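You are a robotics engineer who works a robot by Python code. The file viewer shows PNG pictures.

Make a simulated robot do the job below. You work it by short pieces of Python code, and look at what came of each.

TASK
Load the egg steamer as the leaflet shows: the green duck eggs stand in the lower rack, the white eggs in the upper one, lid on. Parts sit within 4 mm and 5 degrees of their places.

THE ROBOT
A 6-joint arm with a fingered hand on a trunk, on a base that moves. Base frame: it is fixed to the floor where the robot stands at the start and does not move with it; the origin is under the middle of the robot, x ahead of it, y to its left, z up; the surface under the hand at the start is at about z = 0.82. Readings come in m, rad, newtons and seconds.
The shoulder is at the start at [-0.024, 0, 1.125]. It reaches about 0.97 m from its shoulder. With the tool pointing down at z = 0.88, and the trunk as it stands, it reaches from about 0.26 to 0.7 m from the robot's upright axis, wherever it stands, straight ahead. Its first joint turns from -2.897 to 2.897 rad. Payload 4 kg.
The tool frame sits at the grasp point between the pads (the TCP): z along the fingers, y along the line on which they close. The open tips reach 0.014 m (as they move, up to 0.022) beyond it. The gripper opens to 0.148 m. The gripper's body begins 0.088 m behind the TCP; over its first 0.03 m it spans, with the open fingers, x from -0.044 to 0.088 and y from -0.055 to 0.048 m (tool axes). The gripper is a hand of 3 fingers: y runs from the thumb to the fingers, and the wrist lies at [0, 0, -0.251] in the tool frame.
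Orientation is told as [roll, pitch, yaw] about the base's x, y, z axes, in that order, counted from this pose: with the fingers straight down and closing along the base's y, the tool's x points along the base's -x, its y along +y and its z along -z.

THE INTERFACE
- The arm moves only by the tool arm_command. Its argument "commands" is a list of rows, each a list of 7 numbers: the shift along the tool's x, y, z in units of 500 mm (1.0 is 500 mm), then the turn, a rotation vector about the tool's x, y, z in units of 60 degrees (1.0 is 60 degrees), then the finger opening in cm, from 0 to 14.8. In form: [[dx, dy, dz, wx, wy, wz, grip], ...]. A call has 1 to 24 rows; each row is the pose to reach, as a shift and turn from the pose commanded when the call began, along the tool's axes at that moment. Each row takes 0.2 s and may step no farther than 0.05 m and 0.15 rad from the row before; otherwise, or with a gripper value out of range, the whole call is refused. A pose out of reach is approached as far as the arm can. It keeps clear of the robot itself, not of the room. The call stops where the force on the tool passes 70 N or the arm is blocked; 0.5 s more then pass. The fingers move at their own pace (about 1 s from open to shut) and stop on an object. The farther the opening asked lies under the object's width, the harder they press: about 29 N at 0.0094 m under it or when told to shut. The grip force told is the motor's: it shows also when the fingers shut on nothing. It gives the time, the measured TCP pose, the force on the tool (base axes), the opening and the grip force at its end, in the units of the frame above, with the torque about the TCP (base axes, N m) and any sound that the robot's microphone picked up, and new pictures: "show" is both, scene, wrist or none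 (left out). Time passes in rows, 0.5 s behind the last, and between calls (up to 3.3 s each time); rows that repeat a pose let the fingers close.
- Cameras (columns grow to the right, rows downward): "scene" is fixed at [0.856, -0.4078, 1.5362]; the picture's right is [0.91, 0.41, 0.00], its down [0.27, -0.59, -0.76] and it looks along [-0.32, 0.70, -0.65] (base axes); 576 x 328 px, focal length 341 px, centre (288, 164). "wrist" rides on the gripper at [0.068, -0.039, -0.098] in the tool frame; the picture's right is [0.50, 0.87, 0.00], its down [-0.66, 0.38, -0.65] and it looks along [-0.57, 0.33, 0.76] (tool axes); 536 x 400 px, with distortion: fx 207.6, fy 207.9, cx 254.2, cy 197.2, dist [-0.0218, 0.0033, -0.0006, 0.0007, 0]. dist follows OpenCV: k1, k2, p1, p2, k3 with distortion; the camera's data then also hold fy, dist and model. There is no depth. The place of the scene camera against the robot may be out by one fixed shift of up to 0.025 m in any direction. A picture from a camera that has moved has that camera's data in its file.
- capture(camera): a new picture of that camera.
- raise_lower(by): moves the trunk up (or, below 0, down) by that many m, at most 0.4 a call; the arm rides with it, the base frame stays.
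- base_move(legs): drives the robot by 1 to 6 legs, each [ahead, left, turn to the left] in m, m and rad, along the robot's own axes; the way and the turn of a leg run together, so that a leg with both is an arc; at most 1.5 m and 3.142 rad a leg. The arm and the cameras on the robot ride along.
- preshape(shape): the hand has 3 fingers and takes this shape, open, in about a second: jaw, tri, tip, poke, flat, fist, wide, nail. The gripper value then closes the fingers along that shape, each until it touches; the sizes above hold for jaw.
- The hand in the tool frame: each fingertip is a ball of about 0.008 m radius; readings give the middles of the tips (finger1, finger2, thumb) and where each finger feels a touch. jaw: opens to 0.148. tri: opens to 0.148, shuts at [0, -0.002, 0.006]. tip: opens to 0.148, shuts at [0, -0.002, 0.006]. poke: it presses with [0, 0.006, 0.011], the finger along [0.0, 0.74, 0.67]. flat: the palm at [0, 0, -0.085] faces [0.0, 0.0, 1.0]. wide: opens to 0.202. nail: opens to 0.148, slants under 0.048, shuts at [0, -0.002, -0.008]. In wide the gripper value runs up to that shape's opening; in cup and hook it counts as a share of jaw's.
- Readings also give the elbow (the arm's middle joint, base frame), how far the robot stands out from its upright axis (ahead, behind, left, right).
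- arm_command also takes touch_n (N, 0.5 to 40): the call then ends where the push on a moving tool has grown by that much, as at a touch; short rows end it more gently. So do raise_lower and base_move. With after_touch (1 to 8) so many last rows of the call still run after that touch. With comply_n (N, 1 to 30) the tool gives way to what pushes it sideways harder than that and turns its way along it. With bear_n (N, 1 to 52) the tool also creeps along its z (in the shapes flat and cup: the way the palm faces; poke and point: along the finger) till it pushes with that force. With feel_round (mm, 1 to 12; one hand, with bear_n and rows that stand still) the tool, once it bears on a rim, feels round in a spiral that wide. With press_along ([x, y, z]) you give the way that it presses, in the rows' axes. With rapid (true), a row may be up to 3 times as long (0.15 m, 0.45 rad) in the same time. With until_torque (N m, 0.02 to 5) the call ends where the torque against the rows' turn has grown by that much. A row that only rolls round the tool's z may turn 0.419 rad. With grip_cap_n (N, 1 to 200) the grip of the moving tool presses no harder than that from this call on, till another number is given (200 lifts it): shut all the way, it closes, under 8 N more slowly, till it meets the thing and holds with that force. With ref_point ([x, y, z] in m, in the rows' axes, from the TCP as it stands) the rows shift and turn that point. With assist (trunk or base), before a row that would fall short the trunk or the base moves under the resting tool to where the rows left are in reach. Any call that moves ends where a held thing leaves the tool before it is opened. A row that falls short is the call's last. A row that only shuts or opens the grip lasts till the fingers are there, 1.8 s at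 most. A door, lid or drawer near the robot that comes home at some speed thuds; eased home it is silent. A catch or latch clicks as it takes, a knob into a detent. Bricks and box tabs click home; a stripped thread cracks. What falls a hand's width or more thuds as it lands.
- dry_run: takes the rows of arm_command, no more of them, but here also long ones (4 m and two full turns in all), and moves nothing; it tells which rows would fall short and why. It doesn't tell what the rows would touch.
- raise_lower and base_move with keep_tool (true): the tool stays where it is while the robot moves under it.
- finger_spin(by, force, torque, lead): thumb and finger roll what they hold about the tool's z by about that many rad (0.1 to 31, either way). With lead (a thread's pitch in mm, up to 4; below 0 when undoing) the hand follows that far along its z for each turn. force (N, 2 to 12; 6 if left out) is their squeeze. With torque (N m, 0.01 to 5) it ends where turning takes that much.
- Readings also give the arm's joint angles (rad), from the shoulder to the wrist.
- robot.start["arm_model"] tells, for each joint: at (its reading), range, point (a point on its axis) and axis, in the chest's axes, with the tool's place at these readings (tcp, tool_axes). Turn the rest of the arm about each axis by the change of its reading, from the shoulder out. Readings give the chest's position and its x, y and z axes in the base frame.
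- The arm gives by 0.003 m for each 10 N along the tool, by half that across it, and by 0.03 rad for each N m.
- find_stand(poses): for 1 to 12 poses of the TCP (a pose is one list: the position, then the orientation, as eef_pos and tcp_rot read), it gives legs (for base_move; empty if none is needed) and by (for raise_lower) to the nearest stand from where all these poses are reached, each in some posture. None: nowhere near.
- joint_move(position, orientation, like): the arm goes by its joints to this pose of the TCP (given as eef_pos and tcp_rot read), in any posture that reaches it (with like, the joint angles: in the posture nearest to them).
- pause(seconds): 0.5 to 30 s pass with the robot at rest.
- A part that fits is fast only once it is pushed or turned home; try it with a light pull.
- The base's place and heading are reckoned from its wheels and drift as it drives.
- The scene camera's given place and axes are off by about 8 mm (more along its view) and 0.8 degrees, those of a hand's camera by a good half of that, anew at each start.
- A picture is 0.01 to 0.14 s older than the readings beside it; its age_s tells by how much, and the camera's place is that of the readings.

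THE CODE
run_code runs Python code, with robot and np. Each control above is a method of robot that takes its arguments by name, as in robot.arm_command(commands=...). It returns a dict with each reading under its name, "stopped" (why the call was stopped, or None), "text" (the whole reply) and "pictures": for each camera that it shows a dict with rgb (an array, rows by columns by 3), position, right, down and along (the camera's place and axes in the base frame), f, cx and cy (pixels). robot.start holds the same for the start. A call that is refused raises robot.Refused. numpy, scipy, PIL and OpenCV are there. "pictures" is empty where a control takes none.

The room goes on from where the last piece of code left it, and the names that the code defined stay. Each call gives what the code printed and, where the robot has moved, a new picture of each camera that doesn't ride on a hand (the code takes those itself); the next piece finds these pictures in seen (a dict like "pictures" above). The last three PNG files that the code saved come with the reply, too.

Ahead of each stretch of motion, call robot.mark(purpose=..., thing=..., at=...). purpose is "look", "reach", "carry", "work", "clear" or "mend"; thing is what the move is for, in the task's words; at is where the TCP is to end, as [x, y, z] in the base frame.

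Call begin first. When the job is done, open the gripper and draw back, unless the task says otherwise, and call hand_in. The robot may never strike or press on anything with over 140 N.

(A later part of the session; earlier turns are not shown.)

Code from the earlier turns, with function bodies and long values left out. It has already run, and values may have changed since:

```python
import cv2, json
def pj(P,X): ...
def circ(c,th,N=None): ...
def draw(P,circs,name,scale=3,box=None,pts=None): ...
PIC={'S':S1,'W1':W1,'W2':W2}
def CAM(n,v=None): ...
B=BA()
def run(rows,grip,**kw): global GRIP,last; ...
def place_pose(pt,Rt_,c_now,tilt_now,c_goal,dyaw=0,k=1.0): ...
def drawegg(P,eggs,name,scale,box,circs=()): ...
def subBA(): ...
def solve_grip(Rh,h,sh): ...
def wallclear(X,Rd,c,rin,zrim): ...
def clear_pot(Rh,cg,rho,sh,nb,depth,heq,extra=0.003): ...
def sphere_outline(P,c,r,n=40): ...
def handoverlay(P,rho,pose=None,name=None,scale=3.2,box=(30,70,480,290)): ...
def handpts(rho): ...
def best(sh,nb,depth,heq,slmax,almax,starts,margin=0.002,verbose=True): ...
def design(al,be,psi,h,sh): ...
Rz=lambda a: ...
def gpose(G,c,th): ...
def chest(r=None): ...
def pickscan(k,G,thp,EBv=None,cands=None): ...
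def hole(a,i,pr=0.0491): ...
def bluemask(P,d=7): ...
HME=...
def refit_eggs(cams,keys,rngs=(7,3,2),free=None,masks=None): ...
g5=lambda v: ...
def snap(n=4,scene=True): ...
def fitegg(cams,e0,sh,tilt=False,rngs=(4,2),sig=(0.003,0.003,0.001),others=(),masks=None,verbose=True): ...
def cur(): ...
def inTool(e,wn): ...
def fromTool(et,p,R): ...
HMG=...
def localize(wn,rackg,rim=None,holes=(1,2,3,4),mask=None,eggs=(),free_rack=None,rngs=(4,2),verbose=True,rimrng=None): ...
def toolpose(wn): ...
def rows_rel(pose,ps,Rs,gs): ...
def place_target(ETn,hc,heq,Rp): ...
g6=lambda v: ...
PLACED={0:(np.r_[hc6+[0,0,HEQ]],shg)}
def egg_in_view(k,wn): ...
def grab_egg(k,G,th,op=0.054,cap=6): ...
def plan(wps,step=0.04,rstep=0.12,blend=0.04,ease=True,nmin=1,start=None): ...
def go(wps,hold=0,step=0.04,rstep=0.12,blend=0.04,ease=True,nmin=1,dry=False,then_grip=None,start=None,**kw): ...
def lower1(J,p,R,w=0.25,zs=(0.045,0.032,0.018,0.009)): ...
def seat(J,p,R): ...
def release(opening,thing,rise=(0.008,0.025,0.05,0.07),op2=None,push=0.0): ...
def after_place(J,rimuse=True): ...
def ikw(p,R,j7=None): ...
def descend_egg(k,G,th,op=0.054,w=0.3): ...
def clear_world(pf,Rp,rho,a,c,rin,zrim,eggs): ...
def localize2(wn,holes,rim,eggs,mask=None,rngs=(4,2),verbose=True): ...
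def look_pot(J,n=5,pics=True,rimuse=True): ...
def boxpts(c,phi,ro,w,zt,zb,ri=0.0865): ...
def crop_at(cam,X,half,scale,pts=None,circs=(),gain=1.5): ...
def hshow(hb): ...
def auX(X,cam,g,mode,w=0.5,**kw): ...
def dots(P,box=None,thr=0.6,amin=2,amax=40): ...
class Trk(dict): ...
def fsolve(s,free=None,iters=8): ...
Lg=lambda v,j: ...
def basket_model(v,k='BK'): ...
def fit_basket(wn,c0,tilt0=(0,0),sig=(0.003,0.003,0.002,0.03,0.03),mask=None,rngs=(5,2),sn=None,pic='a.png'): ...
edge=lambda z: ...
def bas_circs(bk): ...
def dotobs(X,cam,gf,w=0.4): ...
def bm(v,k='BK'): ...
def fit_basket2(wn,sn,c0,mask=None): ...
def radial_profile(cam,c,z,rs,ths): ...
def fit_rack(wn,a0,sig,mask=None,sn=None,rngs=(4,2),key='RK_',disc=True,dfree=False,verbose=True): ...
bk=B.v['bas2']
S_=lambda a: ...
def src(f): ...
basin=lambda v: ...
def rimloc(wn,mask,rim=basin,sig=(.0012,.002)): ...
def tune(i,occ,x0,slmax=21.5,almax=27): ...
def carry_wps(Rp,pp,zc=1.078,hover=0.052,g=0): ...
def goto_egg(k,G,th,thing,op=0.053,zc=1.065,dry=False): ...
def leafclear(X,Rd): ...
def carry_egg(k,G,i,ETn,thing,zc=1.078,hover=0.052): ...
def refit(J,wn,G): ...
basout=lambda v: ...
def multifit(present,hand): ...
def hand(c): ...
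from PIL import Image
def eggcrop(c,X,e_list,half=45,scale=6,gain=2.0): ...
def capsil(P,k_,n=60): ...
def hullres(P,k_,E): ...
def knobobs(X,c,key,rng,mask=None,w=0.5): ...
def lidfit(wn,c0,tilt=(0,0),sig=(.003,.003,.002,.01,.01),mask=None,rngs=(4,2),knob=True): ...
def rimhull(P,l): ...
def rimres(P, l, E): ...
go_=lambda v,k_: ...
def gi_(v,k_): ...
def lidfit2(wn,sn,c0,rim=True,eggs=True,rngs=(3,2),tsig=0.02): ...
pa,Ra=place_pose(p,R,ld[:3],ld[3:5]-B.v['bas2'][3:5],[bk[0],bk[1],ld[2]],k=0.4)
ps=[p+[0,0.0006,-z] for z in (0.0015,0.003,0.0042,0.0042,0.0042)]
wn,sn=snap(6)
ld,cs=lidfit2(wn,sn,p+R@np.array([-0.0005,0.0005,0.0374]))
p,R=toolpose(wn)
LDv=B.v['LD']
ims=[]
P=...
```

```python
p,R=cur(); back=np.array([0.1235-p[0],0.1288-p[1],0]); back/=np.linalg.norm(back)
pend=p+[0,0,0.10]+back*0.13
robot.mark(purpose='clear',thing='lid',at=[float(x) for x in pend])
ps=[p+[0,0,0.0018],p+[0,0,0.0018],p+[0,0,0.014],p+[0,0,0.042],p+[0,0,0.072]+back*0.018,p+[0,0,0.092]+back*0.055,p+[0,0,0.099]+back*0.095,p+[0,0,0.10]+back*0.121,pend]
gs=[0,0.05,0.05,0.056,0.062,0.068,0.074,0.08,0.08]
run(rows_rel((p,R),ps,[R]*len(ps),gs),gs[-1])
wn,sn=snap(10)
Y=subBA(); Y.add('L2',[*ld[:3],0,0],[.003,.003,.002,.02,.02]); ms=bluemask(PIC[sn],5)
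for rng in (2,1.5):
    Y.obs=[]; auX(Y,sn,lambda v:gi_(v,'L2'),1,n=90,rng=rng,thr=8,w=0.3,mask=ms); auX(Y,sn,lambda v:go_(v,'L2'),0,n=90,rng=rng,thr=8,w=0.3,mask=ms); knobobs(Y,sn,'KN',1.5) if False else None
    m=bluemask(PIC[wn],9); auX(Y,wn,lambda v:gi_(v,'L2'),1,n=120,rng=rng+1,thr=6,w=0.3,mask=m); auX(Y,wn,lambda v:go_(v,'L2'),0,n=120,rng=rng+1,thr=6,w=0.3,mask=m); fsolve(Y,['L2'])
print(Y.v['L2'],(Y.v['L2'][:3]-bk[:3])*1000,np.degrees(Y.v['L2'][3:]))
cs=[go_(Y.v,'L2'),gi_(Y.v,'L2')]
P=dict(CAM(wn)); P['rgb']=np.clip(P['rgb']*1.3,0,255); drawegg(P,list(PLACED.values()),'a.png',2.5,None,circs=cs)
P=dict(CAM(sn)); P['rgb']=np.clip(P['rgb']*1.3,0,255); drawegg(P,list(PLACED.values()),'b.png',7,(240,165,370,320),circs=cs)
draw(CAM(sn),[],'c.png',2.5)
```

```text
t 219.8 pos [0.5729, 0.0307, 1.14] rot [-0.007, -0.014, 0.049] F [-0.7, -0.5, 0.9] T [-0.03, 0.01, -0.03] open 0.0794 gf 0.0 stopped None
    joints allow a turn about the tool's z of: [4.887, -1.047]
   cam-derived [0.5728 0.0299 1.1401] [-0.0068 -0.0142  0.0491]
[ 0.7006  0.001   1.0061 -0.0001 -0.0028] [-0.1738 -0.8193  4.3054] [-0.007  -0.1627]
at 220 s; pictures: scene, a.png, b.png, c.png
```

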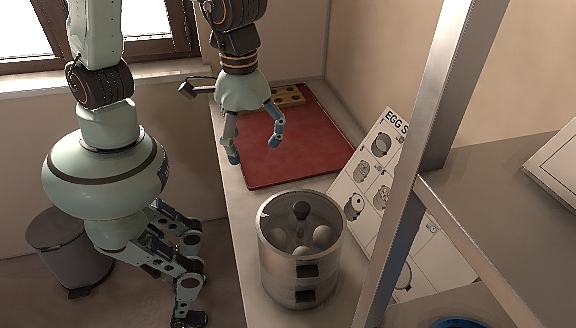

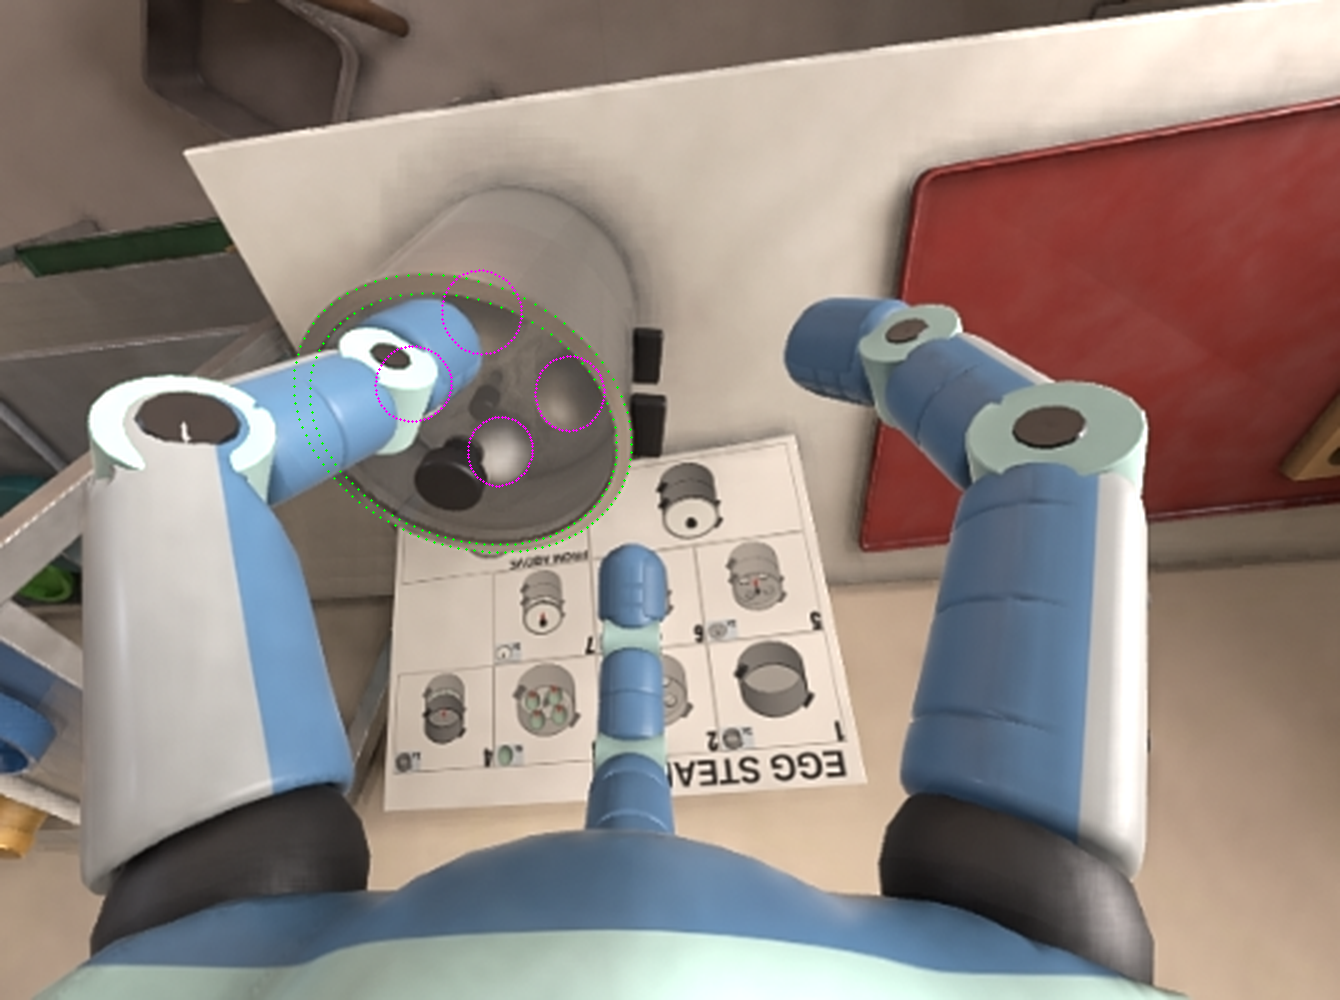

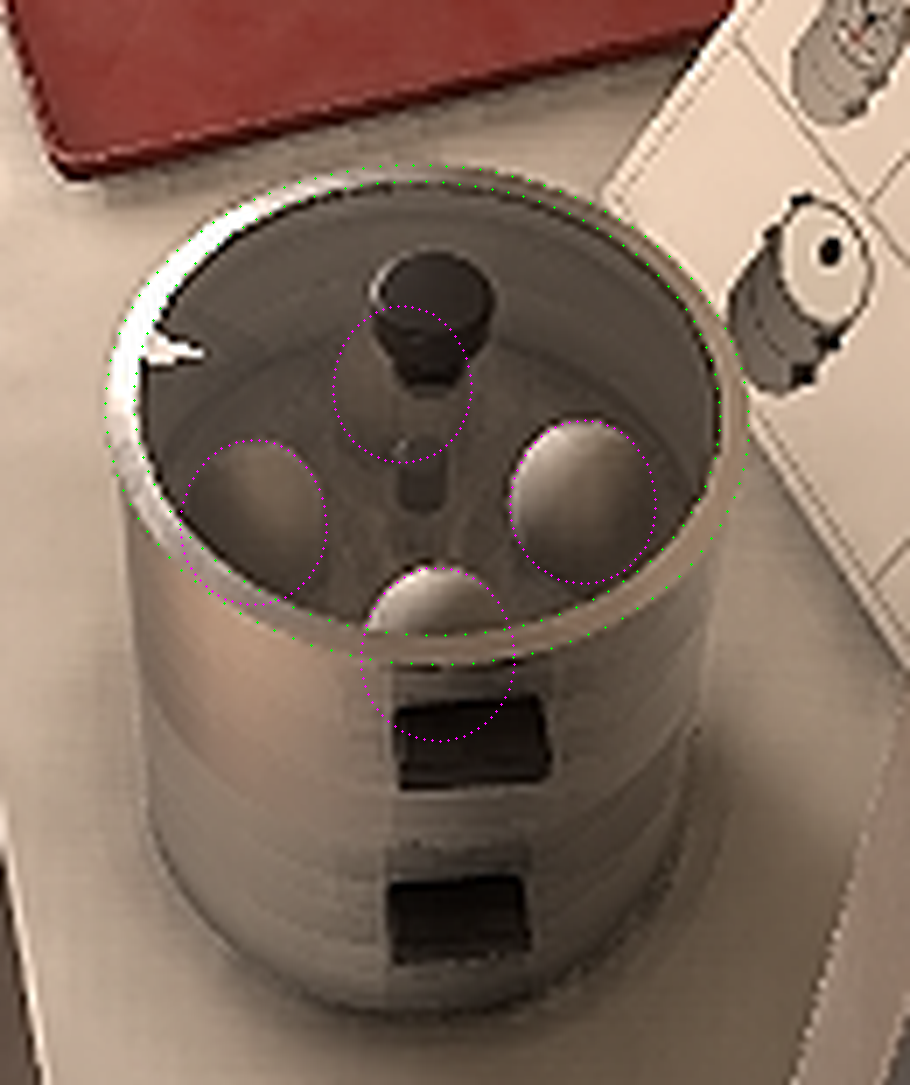

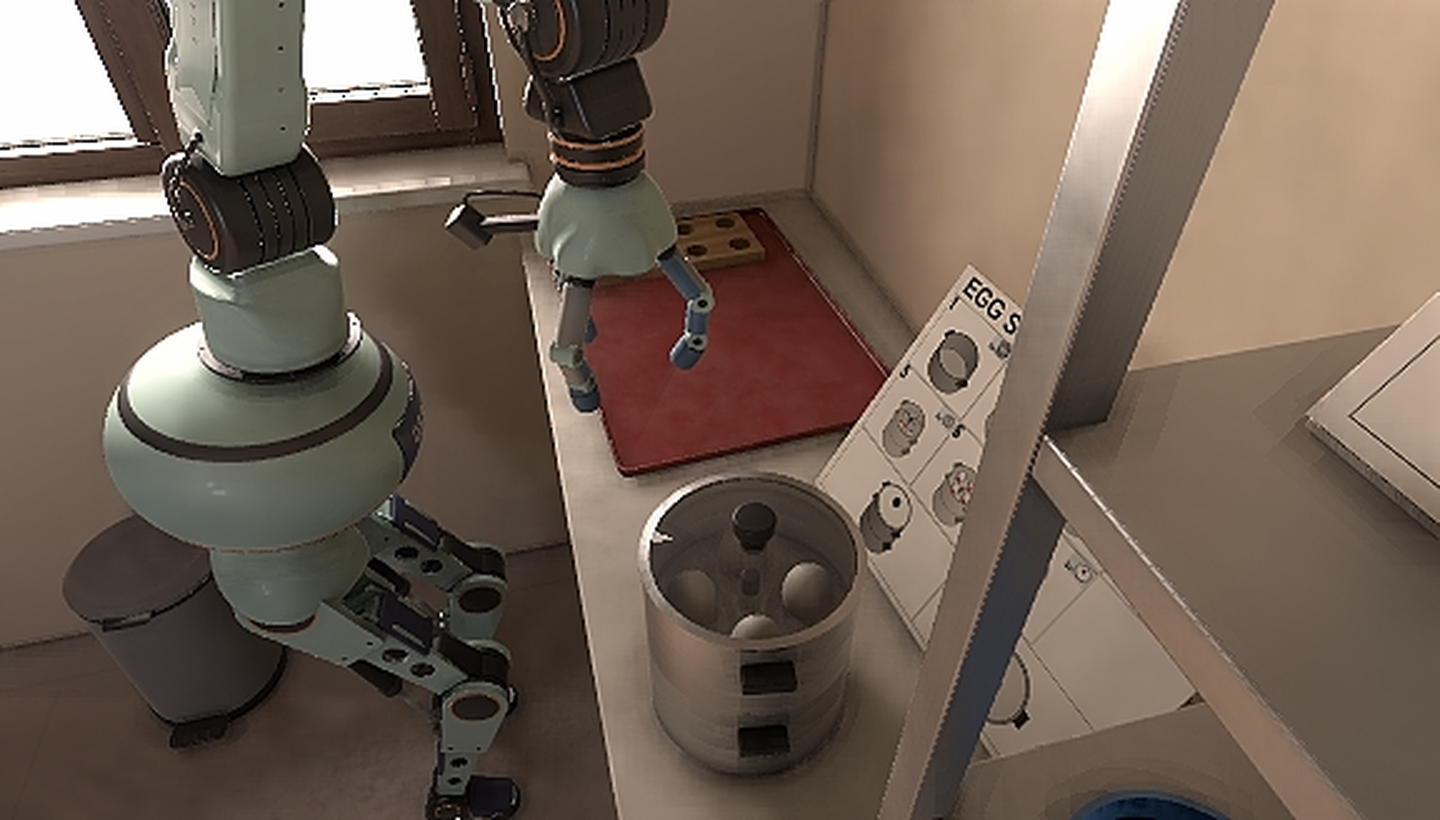

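Request:
hand_in()

```text
Handed in.
```

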